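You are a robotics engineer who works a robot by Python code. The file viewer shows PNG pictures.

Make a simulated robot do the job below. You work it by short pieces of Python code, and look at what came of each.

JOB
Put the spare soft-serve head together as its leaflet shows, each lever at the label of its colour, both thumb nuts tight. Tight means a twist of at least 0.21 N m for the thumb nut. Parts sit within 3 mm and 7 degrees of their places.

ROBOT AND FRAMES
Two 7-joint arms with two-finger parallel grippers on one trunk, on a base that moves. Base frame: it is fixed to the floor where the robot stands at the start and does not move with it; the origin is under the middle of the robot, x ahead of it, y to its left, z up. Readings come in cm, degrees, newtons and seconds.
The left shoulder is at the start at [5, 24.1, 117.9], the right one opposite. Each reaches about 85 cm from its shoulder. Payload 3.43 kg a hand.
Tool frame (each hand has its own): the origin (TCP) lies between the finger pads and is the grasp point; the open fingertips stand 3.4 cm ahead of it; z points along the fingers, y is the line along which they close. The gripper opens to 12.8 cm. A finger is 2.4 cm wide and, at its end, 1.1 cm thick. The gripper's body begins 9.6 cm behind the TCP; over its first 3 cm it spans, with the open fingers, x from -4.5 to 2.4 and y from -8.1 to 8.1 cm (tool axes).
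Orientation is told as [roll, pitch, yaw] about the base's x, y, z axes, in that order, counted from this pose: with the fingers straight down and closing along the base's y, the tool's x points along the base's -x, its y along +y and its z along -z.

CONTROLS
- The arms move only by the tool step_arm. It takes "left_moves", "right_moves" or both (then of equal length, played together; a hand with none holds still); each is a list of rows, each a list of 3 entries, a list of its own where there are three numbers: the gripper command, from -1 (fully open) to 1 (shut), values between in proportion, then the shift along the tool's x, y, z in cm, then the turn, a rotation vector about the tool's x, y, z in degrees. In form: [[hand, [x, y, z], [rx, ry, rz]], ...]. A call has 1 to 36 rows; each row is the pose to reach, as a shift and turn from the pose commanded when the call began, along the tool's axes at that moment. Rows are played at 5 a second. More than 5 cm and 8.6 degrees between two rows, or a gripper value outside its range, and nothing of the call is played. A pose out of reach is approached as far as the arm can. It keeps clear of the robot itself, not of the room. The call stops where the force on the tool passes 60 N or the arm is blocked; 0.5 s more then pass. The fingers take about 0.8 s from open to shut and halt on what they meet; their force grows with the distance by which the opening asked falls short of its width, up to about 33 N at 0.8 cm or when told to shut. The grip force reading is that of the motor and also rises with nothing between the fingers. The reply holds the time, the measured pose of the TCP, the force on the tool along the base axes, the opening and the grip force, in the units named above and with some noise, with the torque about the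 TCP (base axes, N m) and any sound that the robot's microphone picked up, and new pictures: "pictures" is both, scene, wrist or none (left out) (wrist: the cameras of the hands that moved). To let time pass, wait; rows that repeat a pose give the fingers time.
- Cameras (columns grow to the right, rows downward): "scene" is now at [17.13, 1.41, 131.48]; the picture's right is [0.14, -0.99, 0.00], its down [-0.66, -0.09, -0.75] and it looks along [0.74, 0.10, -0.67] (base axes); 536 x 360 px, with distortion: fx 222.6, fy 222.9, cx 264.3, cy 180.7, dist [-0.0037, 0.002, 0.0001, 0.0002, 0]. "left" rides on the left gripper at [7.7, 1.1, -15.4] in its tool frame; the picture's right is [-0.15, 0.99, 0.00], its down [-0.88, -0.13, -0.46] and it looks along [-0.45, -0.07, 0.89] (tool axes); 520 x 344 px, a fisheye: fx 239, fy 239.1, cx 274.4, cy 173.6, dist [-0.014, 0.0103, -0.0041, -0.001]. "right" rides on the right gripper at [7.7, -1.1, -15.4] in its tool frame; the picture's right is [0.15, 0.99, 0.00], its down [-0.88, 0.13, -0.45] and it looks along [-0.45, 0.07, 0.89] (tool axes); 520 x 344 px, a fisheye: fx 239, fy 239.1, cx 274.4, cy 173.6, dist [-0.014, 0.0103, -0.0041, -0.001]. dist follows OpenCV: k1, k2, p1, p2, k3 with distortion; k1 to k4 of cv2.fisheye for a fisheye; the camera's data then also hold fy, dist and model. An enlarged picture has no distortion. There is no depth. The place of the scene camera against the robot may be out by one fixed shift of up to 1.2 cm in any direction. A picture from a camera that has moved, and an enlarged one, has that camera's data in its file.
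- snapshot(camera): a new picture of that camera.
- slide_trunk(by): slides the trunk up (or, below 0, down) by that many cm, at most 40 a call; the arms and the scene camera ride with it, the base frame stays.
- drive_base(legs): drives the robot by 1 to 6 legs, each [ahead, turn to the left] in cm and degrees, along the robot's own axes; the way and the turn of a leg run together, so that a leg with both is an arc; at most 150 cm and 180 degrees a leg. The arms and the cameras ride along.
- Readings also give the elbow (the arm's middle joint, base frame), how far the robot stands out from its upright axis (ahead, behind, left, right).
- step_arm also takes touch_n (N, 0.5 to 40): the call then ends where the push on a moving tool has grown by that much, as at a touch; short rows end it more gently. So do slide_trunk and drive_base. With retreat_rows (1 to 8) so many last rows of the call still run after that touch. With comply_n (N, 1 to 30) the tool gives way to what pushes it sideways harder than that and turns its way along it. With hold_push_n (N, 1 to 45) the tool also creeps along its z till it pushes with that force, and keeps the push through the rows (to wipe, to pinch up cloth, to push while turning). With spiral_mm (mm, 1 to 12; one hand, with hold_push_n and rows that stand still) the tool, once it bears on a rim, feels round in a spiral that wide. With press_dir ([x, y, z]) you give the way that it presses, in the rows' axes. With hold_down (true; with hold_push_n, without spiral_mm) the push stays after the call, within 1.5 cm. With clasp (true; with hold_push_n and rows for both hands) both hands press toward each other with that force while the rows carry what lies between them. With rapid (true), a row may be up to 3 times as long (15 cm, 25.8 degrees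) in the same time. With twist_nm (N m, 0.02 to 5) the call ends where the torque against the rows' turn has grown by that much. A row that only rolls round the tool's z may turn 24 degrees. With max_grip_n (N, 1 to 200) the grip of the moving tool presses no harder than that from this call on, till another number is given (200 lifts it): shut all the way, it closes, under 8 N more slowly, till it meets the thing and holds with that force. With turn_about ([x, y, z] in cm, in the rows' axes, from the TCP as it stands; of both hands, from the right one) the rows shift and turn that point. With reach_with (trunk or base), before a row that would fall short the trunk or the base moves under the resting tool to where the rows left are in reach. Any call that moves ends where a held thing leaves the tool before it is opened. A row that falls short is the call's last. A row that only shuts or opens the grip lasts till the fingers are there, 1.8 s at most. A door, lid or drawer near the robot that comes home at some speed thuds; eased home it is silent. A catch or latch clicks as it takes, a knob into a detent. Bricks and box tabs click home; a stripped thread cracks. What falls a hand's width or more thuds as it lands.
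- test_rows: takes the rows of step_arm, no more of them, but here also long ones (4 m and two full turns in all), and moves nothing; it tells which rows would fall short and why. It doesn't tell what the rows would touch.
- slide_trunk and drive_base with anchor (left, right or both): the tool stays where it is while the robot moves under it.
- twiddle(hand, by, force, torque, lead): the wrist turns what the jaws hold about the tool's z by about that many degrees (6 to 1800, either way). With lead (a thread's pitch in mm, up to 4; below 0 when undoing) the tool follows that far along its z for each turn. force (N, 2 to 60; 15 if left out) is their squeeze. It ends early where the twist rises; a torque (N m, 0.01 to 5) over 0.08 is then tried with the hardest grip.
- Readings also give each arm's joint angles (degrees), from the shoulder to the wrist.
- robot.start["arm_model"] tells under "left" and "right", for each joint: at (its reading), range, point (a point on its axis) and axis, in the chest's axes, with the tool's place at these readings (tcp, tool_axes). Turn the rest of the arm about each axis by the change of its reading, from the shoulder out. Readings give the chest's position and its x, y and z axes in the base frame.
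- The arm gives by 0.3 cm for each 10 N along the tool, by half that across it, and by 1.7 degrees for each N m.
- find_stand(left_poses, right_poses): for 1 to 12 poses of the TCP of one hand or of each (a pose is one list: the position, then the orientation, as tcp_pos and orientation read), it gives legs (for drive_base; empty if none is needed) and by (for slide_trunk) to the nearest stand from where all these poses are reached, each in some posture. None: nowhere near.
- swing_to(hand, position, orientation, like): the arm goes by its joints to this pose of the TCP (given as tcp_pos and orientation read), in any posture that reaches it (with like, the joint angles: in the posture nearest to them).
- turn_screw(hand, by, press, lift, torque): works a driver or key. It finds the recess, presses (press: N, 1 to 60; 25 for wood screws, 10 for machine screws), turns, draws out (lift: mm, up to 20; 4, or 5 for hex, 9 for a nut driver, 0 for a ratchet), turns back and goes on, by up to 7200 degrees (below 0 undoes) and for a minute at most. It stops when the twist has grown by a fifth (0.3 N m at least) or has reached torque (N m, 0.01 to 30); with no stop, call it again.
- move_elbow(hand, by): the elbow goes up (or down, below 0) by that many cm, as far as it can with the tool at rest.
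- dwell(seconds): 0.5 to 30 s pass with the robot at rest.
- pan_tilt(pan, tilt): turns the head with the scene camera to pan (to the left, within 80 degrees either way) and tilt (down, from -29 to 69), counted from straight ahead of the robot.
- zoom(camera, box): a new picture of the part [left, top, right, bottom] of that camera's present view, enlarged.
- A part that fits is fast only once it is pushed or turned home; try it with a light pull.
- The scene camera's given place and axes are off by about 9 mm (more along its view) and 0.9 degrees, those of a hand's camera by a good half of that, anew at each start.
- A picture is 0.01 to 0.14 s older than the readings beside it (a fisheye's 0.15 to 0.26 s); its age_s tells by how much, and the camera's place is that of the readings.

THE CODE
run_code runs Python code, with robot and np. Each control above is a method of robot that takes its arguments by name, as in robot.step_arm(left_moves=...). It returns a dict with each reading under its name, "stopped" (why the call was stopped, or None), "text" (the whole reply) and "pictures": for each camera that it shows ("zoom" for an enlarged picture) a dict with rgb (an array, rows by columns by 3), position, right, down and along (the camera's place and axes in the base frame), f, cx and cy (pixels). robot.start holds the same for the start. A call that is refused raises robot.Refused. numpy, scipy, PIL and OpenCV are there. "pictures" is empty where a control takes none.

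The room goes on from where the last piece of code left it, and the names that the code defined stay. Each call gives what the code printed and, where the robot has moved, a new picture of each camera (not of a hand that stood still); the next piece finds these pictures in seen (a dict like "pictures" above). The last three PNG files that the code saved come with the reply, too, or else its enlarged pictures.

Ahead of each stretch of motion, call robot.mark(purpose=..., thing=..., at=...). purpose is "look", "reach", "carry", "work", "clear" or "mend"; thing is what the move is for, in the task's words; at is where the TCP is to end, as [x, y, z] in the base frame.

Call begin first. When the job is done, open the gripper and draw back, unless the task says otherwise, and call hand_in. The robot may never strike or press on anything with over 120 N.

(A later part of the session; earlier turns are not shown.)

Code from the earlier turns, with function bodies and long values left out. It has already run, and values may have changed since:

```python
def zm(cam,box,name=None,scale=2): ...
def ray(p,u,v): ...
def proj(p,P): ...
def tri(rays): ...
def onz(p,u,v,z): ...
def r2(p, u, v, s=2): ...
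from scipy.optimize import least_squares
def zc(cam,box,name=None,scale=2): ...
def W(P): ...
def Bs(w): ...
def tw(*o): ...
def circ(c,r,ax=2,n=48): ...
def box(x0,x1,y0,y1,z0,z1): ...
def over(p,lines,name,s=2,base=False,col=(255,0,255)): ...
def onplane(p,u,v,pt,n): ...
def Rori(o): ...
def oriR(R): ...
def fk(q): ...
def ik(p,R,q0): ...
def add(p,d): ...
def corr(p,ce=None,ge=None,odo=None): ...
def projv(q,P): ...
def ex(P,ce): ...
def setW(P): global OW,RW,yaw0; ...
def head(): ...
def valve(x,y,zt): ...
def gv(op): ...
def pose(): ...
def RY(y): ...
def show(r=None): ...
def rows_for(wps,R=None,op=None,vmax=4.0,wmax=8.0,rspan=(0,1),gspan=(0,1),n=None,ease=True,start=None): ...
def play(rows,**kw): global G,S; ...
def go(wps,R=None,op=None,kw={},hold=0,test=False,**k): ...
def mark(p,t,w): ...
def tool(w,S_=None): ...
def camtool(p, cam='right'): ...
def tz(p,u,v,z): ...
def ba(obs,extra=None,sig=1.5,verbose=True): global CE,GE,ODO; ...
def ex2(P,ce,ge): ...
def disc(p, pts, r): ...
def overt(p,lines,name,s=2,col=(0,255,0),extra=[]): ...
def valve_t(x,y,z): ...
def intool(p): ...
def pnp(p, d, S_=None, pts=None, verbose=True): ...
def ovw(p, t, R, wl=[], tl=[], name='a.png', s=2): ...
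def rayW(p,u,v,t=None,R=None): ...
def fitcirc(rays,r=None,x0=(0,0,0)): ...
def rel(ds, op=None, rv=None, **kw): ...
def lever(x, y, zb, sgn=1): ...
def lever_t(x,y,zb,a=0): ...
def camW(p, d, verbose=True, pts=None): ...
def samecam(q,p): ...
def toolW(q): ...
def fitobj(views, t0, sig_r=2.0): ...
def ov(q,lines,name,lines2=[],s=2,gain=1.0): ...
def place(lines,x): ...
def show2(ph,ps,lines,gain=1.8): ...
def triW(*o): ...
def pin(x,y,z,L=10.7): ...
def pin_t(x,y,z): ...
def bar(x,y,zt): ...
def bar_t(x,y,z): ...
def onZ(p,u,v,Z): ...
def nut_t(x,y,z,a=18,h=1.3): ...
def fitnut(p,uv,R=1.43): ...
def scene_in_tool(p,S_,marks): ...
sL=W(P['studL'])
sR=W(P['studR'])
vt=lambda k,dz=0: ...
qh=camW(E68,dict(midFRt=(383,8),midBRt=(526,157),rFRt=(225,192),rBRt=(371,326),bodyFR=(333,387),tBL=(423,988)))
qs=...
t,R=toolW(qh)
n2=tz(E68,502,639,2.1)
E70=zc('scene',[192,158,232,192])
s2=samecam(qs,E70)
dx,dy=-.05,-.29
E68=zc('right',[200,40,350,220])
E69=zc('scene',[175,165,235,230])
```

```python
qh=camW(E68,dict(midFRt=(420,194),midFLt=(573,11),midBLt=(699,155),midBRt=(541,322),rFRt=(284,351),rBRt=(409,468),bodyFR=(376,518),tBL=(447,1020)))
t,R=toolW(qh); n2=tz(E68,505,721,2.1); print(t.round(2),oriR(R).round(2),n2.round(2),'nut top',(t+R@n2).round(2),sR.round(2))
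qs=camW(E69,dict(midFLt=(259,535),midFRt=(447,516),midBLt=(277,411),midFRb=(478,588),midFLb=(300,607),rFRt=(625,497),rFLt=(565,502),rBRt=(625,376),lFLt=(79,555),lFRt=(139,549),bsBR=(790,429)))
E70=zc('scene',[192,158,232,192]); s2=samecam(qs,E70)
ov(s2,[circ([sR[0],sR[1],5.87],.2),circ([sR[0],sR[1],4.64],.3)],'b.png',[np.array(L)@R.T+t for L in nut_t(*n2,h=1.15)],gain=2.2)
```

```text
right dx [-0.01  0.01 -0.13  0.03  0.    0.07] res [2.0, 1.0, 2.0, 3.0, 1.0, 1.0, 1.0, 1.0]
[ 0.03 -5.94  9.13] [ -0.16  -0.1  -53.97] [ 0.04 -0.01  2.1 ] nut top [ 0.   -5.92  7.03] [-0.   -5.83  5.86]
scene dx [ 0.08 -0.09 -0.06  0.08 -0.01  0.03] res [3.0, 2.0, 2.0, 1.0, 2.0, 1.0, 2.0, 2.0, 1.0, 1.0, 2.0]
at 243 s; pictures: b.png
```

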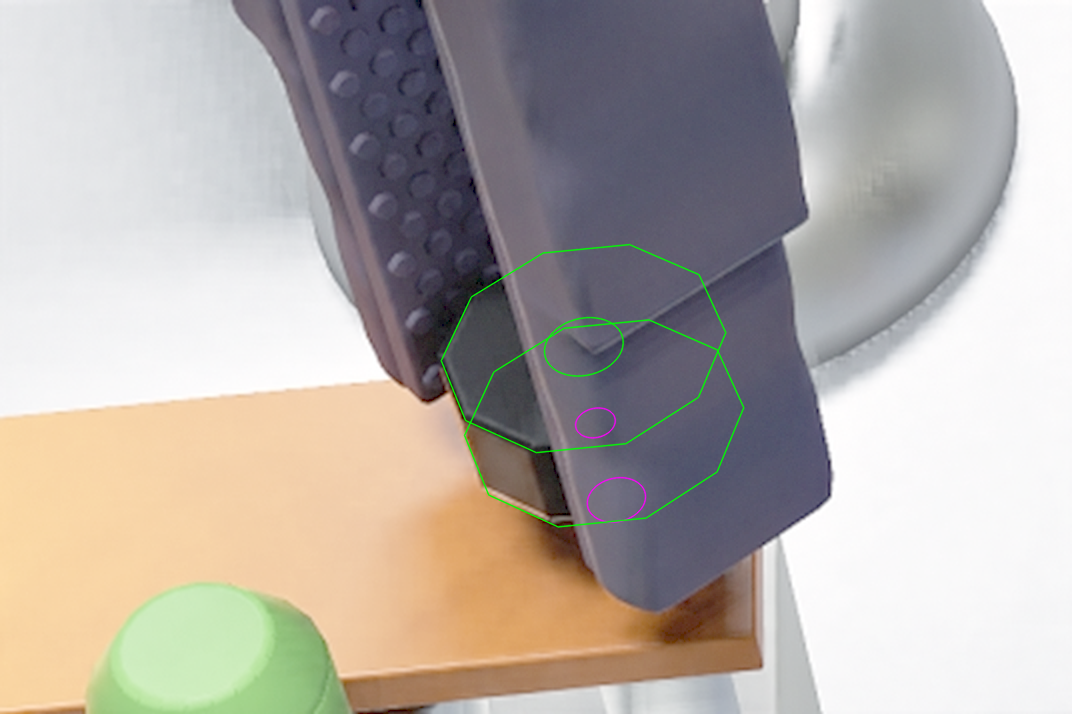

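```python
mark('carry','second thumb nut',[.1,-5.8,8.75])
rel([[0,.06,0],[0,.08,-.05]]+[[0,.08,-z] for z in (.15,.27,.39,.51,.63,.75)],touch_n=4)
E71=zc('right',[235,115,315,195]); ov(E71,[],'a.png',gain=1.6); E72=zc('scene',[192,158,232,192],'b.png')
```

```text
t 245.1 W [ 0.08 -5.96  8.87] ori [  0.    -0.2  -53.98] F [0.1 0.4 0.5] T [-0.03 -0.09 -0.04] open 2.68 grip 33.1 q [90.8, 28.5, -88.2, 92.6, -89.4, 92.3, -39.2] stop: stopped in row 8 (right hand): the force on the tool changed by as much as was asked; the commanded pose now lies on the row's line, as far along as the tool got
   > right joints allow a turn about the tool's z of: [210.0, -130.0]
   > stopped in row 8 (right hand): the force on the tool changed by as much as was asked; the commanded pose now lies on the row's line, as far along as the tool got
at 245 s; pictures: scene, right, a.png, b.png
```

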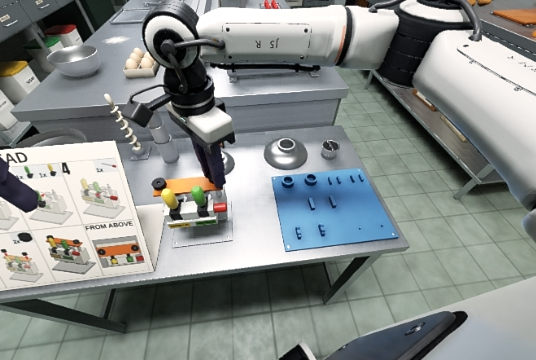

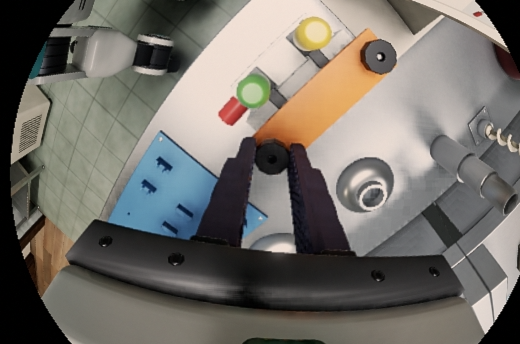

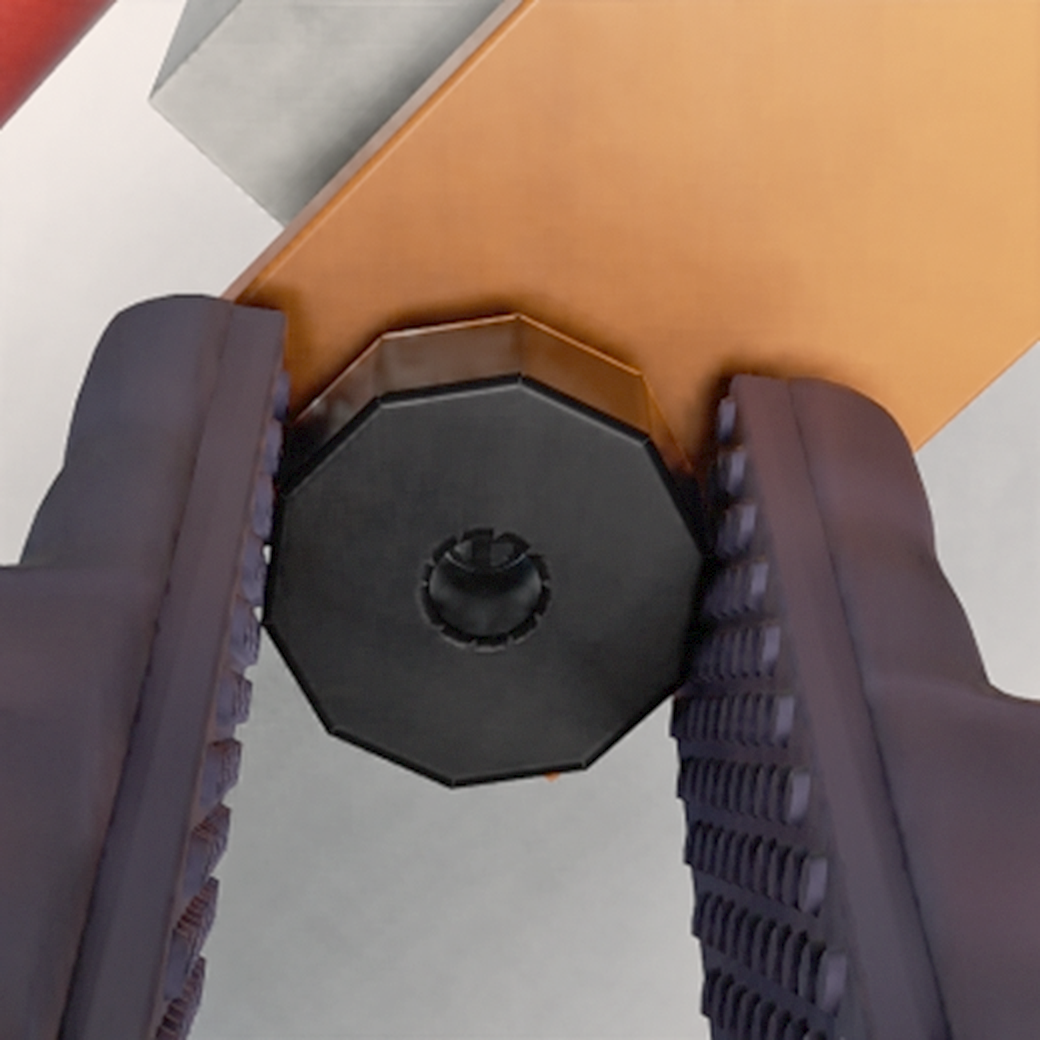

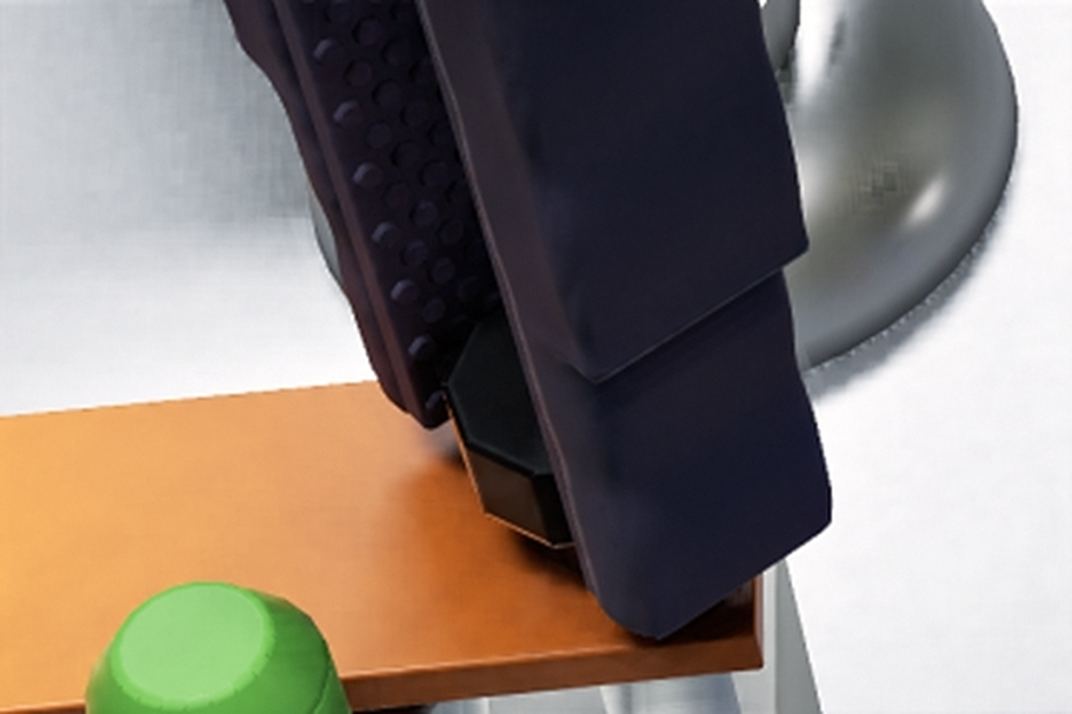

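```python
mark('work','second thumb nut',[.1,-5.9,8.45])
S=robot.twiddle(hand='right',by=1800,force=15,torque=0.3,lead=1.0); show()
E73=zc('right',[200,40,350,220]); E74=zc('scene',[145,165,240,235]); show2(E73,E74,[],gain=1.6)
```

```text
t 305.0 W [ 0.2  -5.98  8.41] ori [-1.0000e-01 -7.0000e-01  1.1522e+02] F [ 0.4  0.1 -0.1] T [-0.02 -0.03  0.04] open 4.22 grip 0.1 q [78.9, 27.4, -73.1, 92.9, -99.2, 101.4, 150.5] stop: None
   > fingers rolled: 1090.0
   > strokes: 7
at 305 s; pictures: scene, right, a.png, b.png
```

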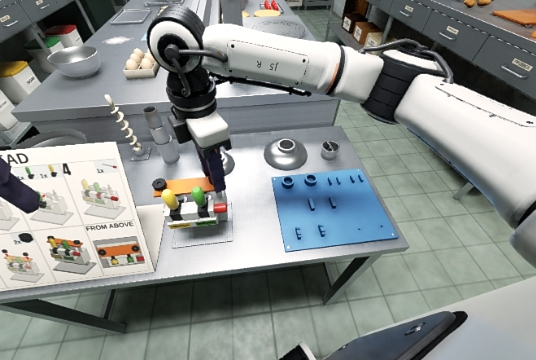

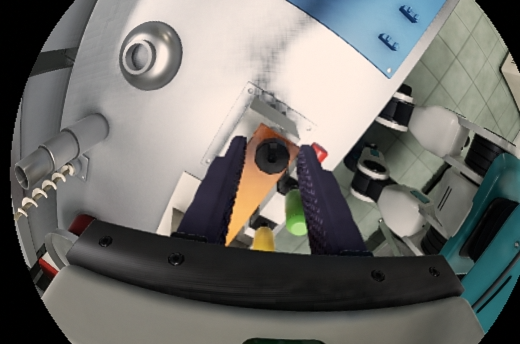

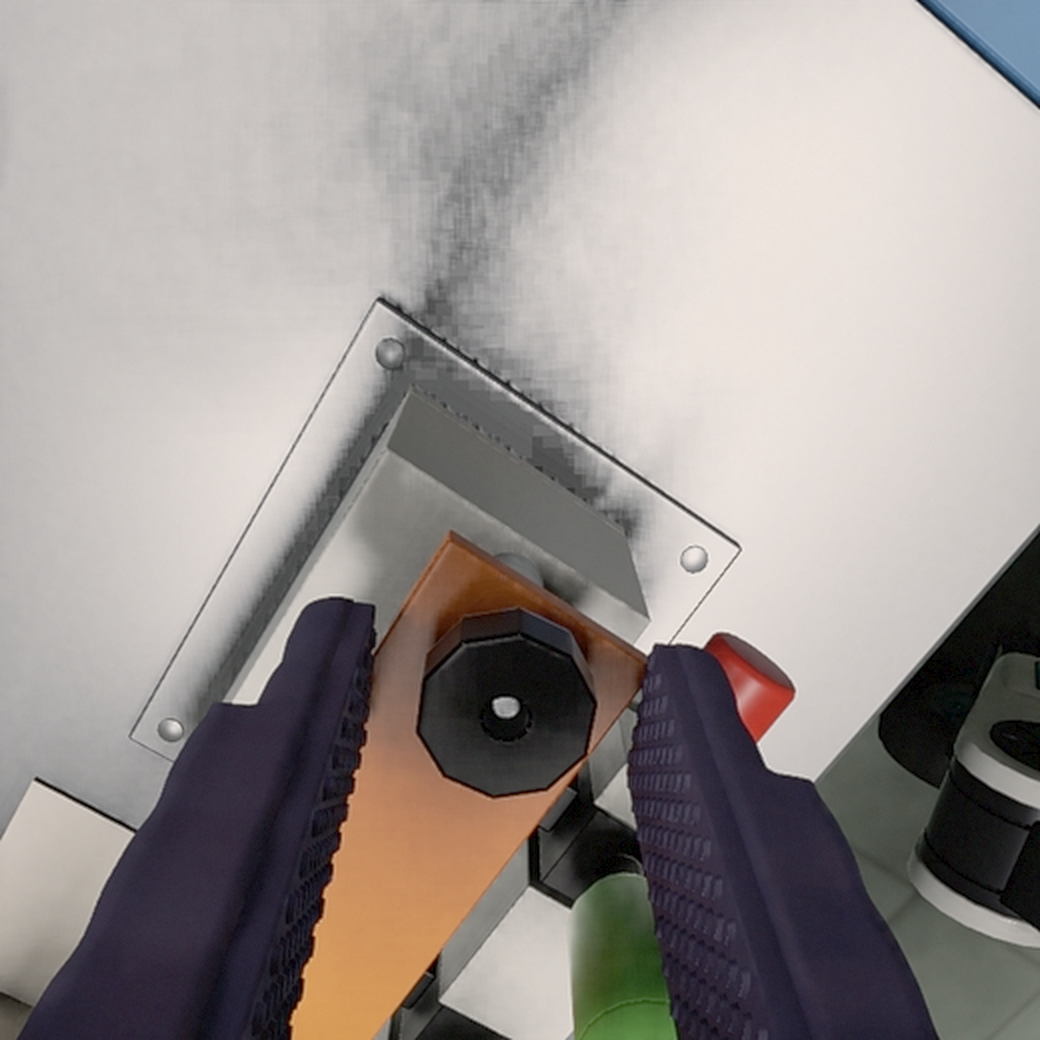

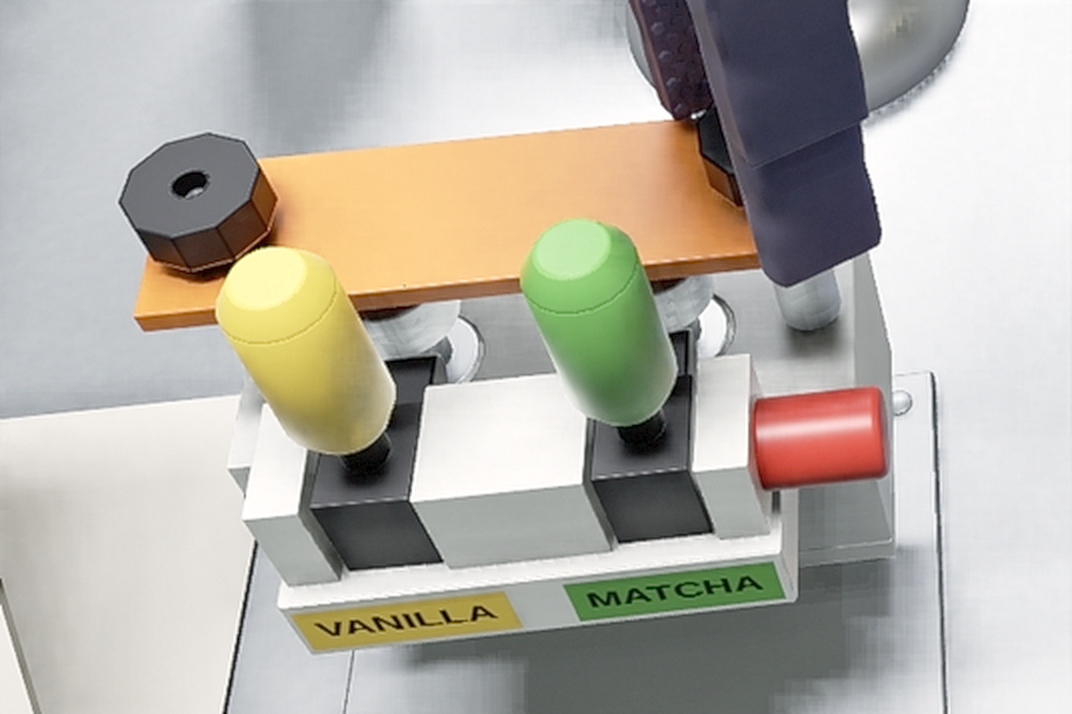

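```python
mark('work','second thumb nut',[.15,-5.95,8.3])
S=robot.twiddle(hand='right',by=800,force=15,torque=0.3,lead=1.0); show()
E73=zc('right',[215,90,335,210]); E74=zc('scene',[145,165,240,235]); show2(E73,E74,[],gain=1.6)
```

```text
t 359.0 W [ 0.01 -5.98  8.42] ori [  0.3    0.8  -69.58] F [0.  0.1 0. ] T [-0.03  0.01  0.01] open 4.23 grip 0.1 q [82.4, 28.5, -78.1, 93.3, -96.3, 97.7, -24.0] stop: the twist at the wrist rose to the torque asked for
   > fingers rolled: 544.0
   > strokes: 6
   > stopped: the twist at the wrist rose to the torque asked for
at 359 s; pictures: scene, right, a.png, b.png
```

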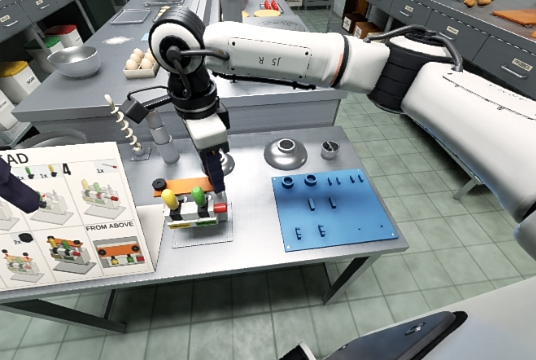

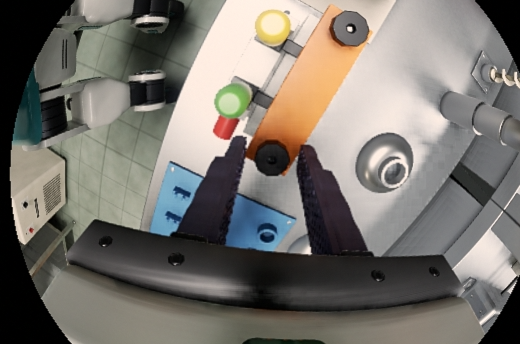

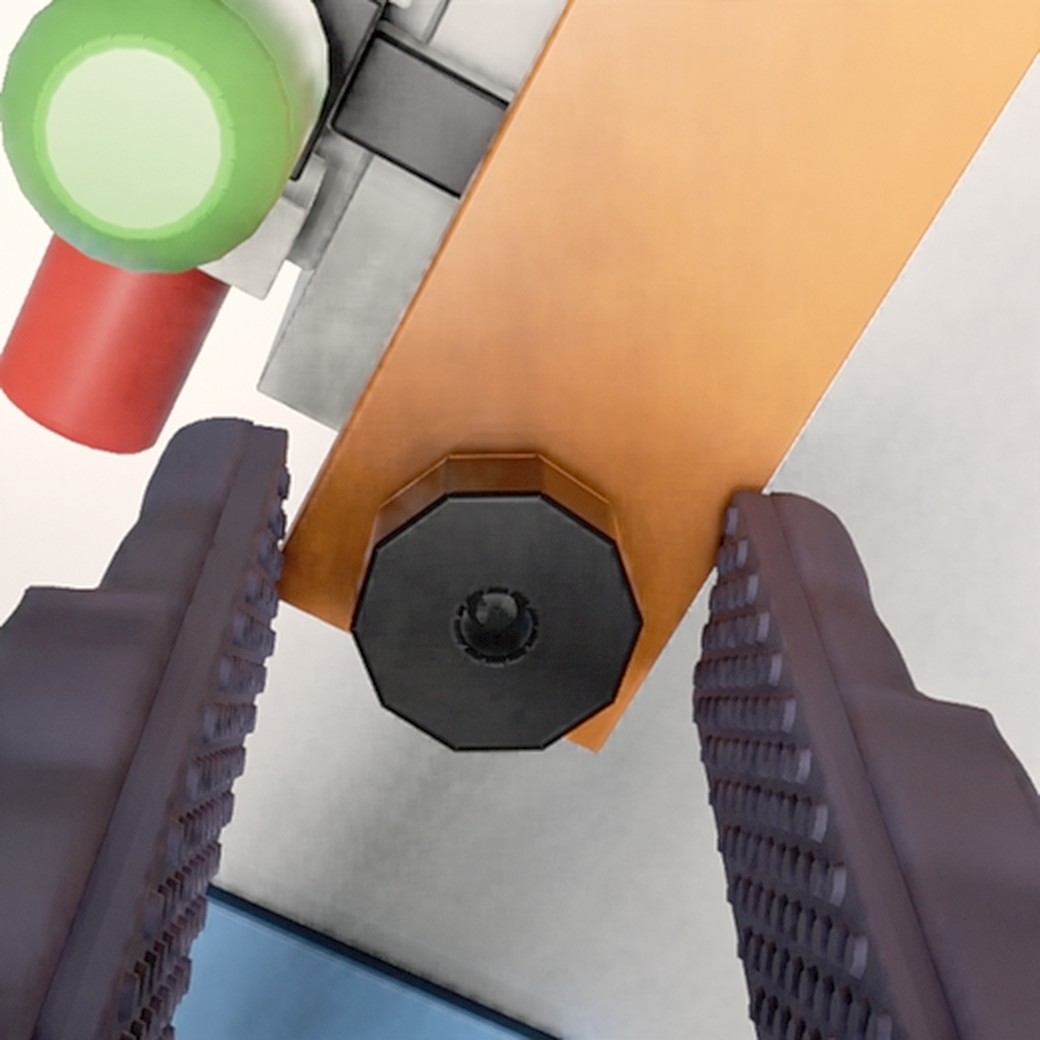

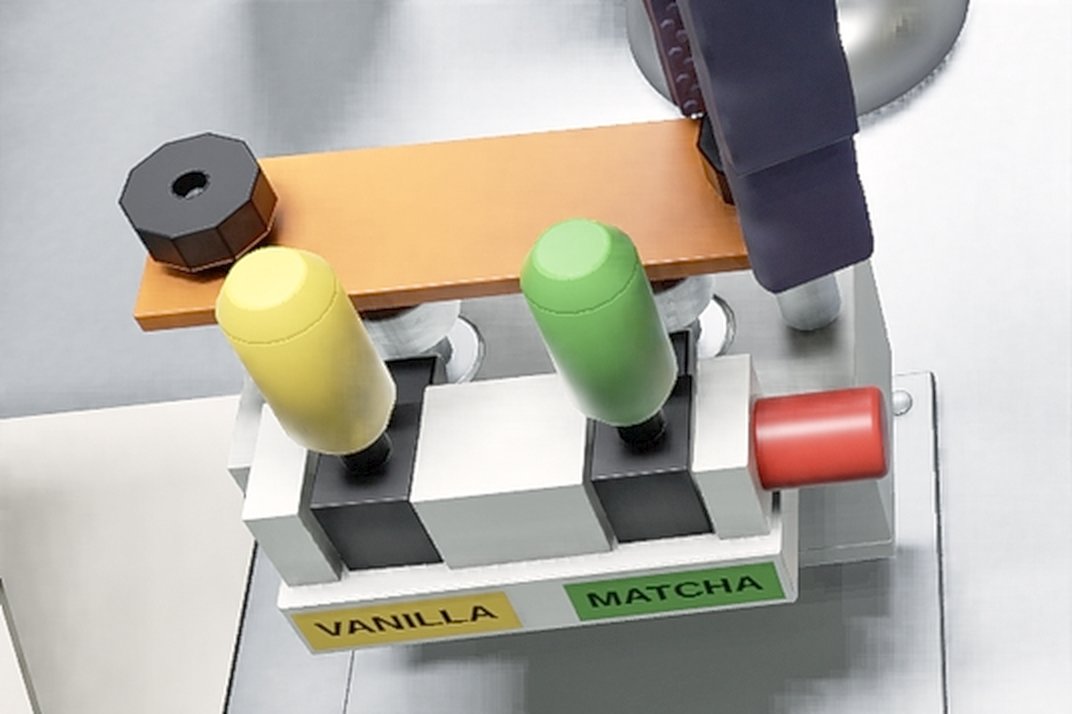

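```python
G=gv(S['right_opening'])
c=W(pose()[0]); tgt=[-5,-15,20]
mark('clear','soft-serve head',tgt)
go([c+[0,0,3.5],[-1,-8,15.5],tgt],RY(-69.6),12.8,vmax=3.0,gspan=(.55,1))
S=robot.dwell(seconds=0.6); show()
E75=zc('scene',[145,160,240,240],'a.png')
E76=zc('left',[125,125,215,205],'b.png')
pp=robot.snapshot(camera='right')['pictures']['right']; print(proj(corr(dict(pp,cam='right')),Bs([-2,0,4])))
```

```text
t 361.0 W [ -5.04 -15.03  19.7 ] ori [  0.4    0.   -69.68] F [0.1 0.5 0.3] T [ 0.03 -0.01 -0.02] open 12.77 grip 0.1 q [101.9, 44.3, -80.6, 112.2, -75.4, 102.7, -17.4] stop: None
   > right joints allow a turn about the tool's z of: [190.0, -150.0]
t 361.6 W [ -5.03 -14.98  19.7 ] ori [  0.3   -0.1  -69.78] F [ 0.6  0.2 -0.7] T [ 0.   -0.04  0.04] open 12.77 grip 0.1 q [101.9, 44.1, -80.6, 112.0, -75.4, 102.8, -17.4] stop: None
[350.37365527  33.80638433]
at 362 s; pictures: scene, right, a.png, b.png
```

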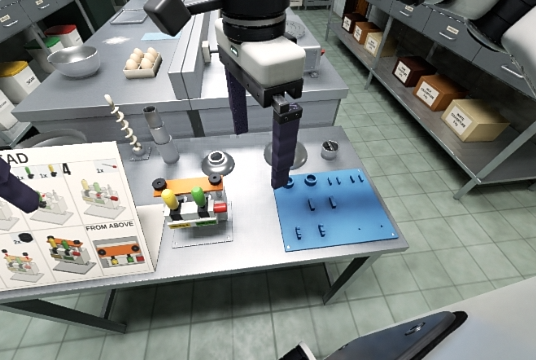

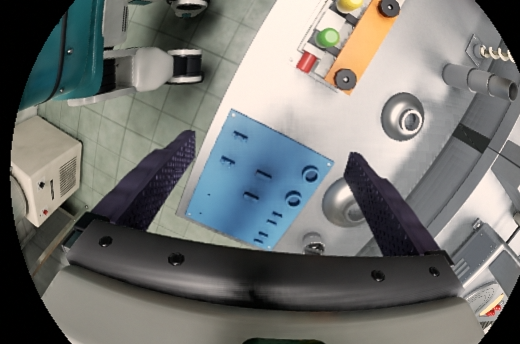

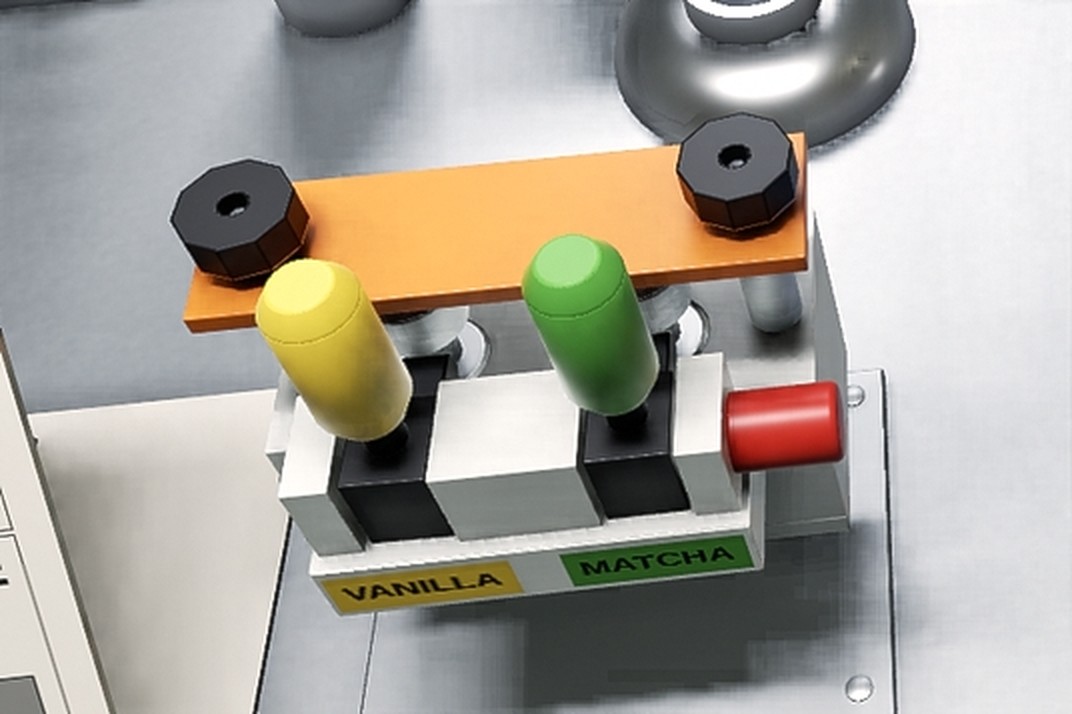

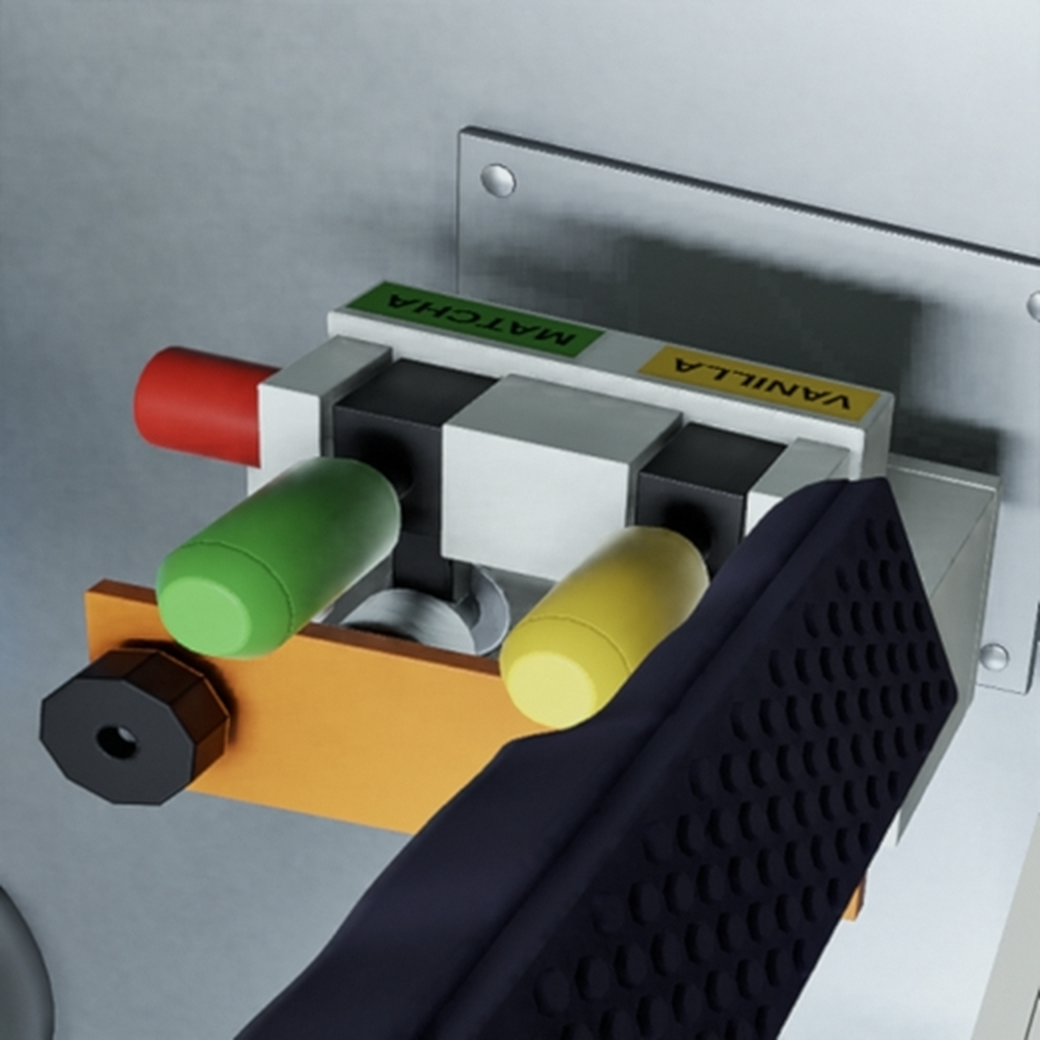

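```python
qs=camW(E75,dict(midFLt=(425,483),midFRt=(576,467),midBLt=(440,381),midFRb=(602,524),midFLb=(457,540),rFRt=(721,451),rFLt=(672,455),rBRt=(722,351),lFLt=(279,499),lFRt=(328,494),bsBR=(855,395),bsFR=(859,688)))
def online(q,u,v,x,y):
    o,d=r2(q,u,v); s=least_squares(lambda z:((projv(q,np.array([[x,y,z[0]]]))[0]+.5)*2-.5-[u,v]),[6.]); return s.x.round(2),s.fun.round(1)
print('left nut top',online(qs,233,204,sL[0],sL[1]),'right nut top',online(qs,735,156,sR[0],sR[1]))
ql=camW(E76,dict(bsFR=(498,180),midFRt=(443,426),midFLt=(630,464),midFRb=(510,374),midFLb=(683,411),rFRt=(258,386),rFLt=(321,398),lFRt=(749,490)))
print('yellow top',triW((qs,297,289),(ql,549,690)),'green top',triW((qs,570,261),(ql,211,615)),'right nut',triW((qs,735,156),(ql,117,741)))
E77=zc('right',[285,0,405,105],'a.png'); E78=zc('right',[288,42,338,92],'b.png')
```

```text
scene dx [ 0.06 -0.09 -0.04  0.08  0.02 -0.02] res [2.0, 1.0, 2.0, 1.0, 3.0, 1.0, 2.0, 1.0, 1.0, 2.0, 2.0, 1.0]
left nut top (array([6.27]), array([-1.3,  0.7])) right nut top (array([6.21]), array([-1. ,  0.3]))
left dx [-0.03  0.   -0.03  0.08 -0.04 -0.17] res [0.0, 2.0, 2.0, 1.0, 1.0, 3.0, 1.0, 2.0]
yellow top (array([-4.73,  2.78,  8.74]), [0.04, 0.04]) green top (array([-4.59, -2.82,  8.47]), [0.03, 0.03]) right nut (array([-0.05, -5.87,  6.27]), [0.01, 0.01])
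at 362 s; pictures: a.png, b.png
```

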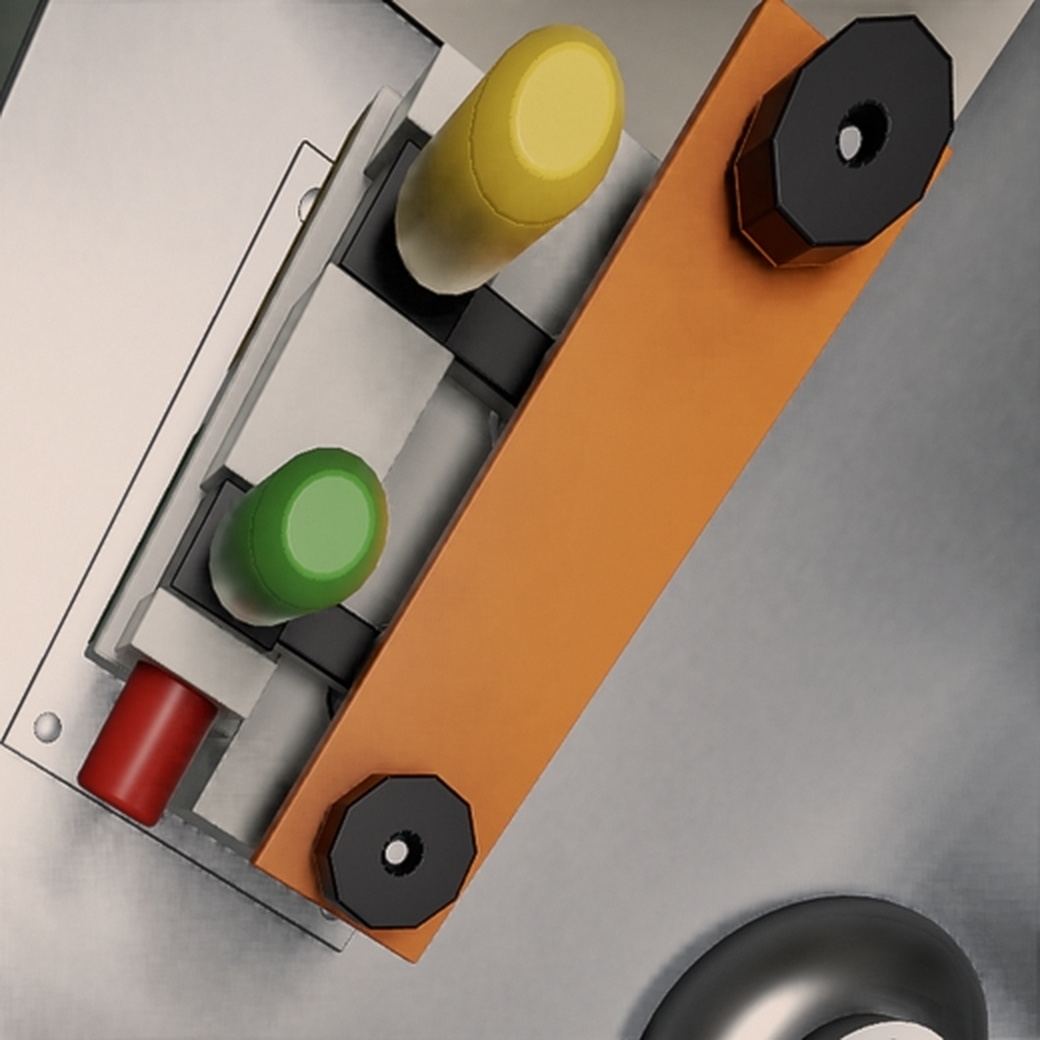

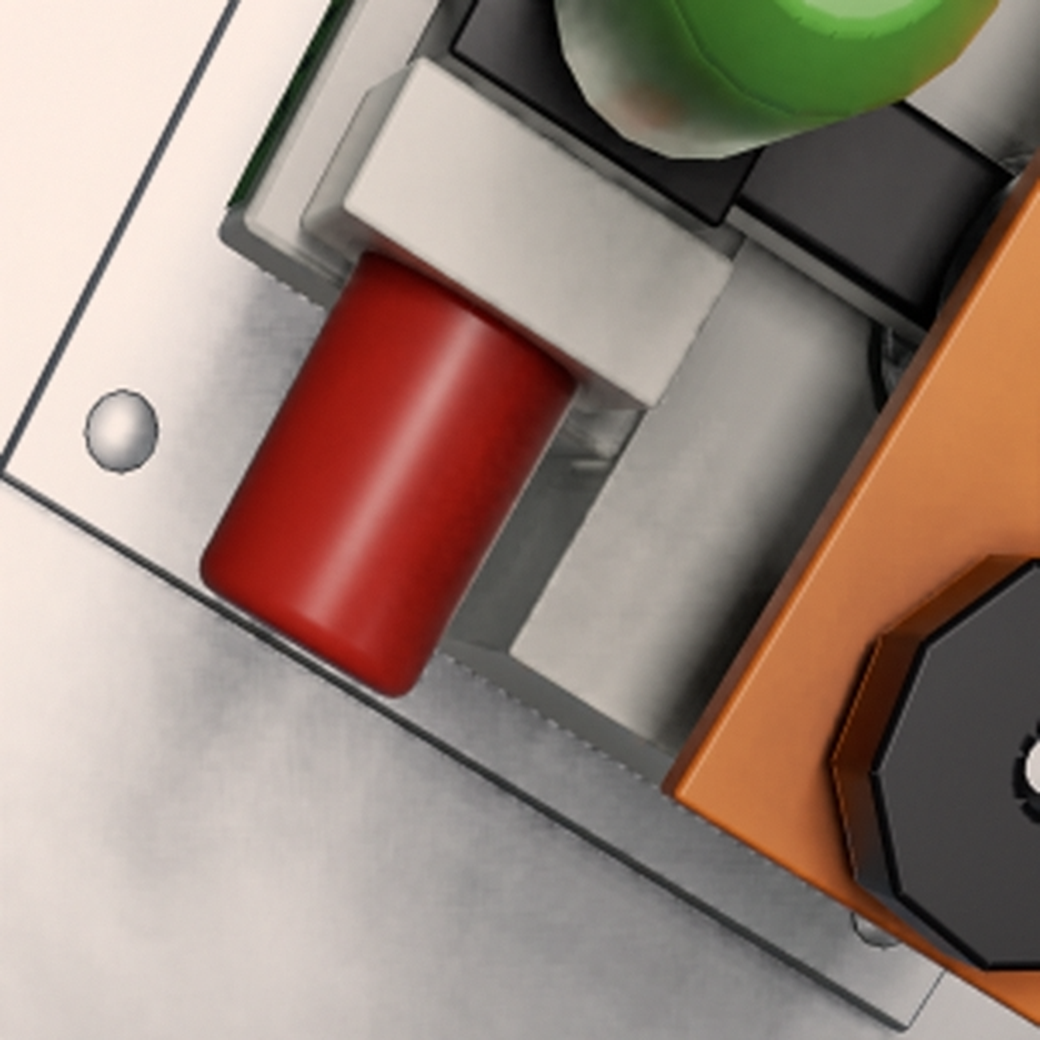

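```python
pp['cam']='right'
cl=proj(corr(pp),Bs([0,5.83,6.2])); cr=proj(corr(pp),Bs([0,-5.83,6.2])); print(cl,cr)
NL=zc('right',[cl[0]-14,max(0,cl[1]-14),cl[0]+14,max(0,cl[1]-14)+28]); NR=zc('right',[cr[0]-14,cr[1]-14,cr[0]+14,cr[1]+14])
qh=camW(E77,dict(bsFR=(47,727),rFRt=(130,645),rFLt=(160,587),rBLt=(278,662),rBRt=(245,719),midFRt=(223,465),midFLt=(332,264),midBLt=(454,356),bodyFR=(193,812)))
for p,s_,n in ((NL,sL,'a.png'),(NR,sR,'b.png')):
    ov(samecam(qh,p),[circ([s_[0],s_[1],5.865],.2)],n,[circ([s_[0],s_[1],6.25],.39),circ([s_[0],s_[1],6.25],1.42)],gain=1.8)
```

```text
[389.74862608   7.21062419] [346.00598977  79.51391837]
right dx [-0.02  0.01 -0.19 -0.01 -0.05  0.09] res [1.0, 2.0, 1.0, 4.0, 2.0, 1.0, 2.0, 1.0, 2.0]
at 362 s; pictures: a.png, b.png
```

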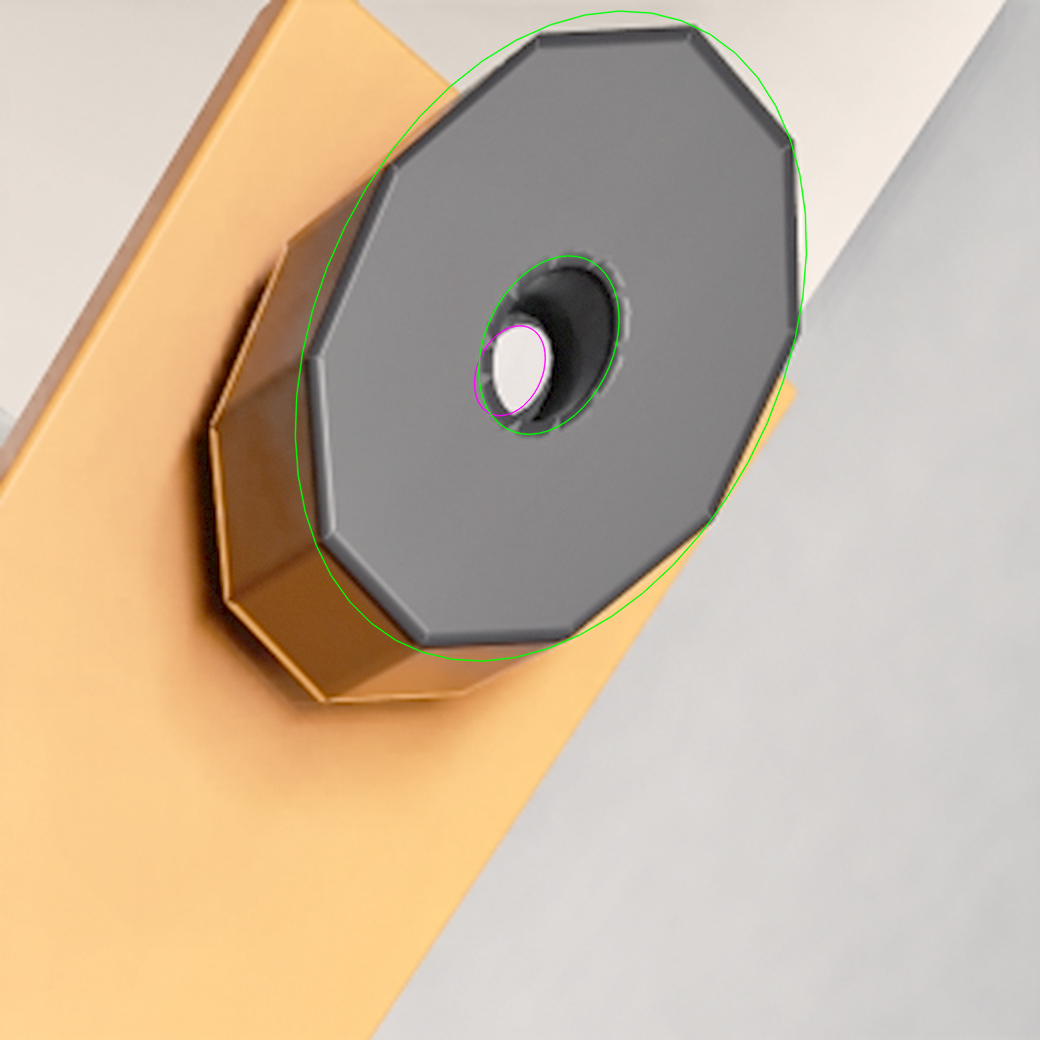

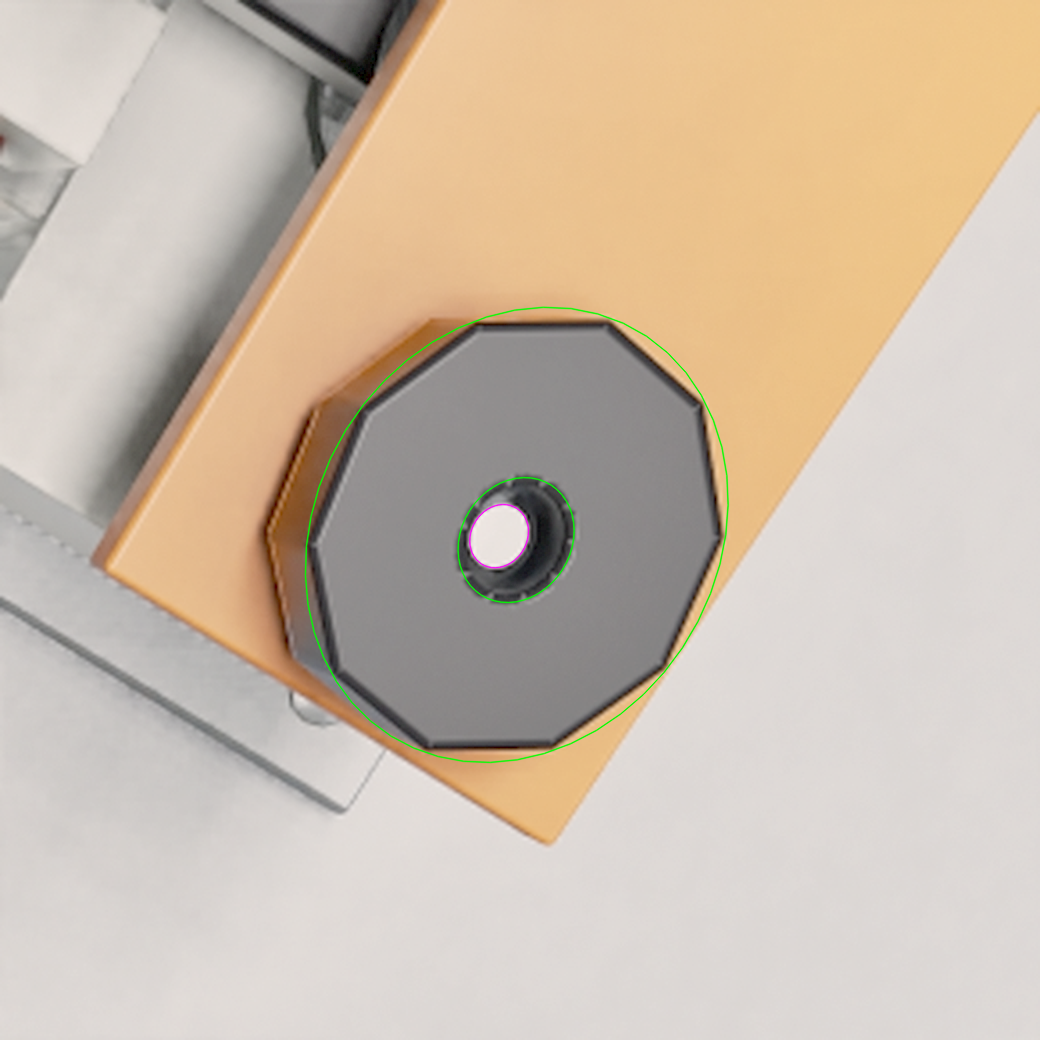

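Request:
hand_in()

```text
Handed in.
```

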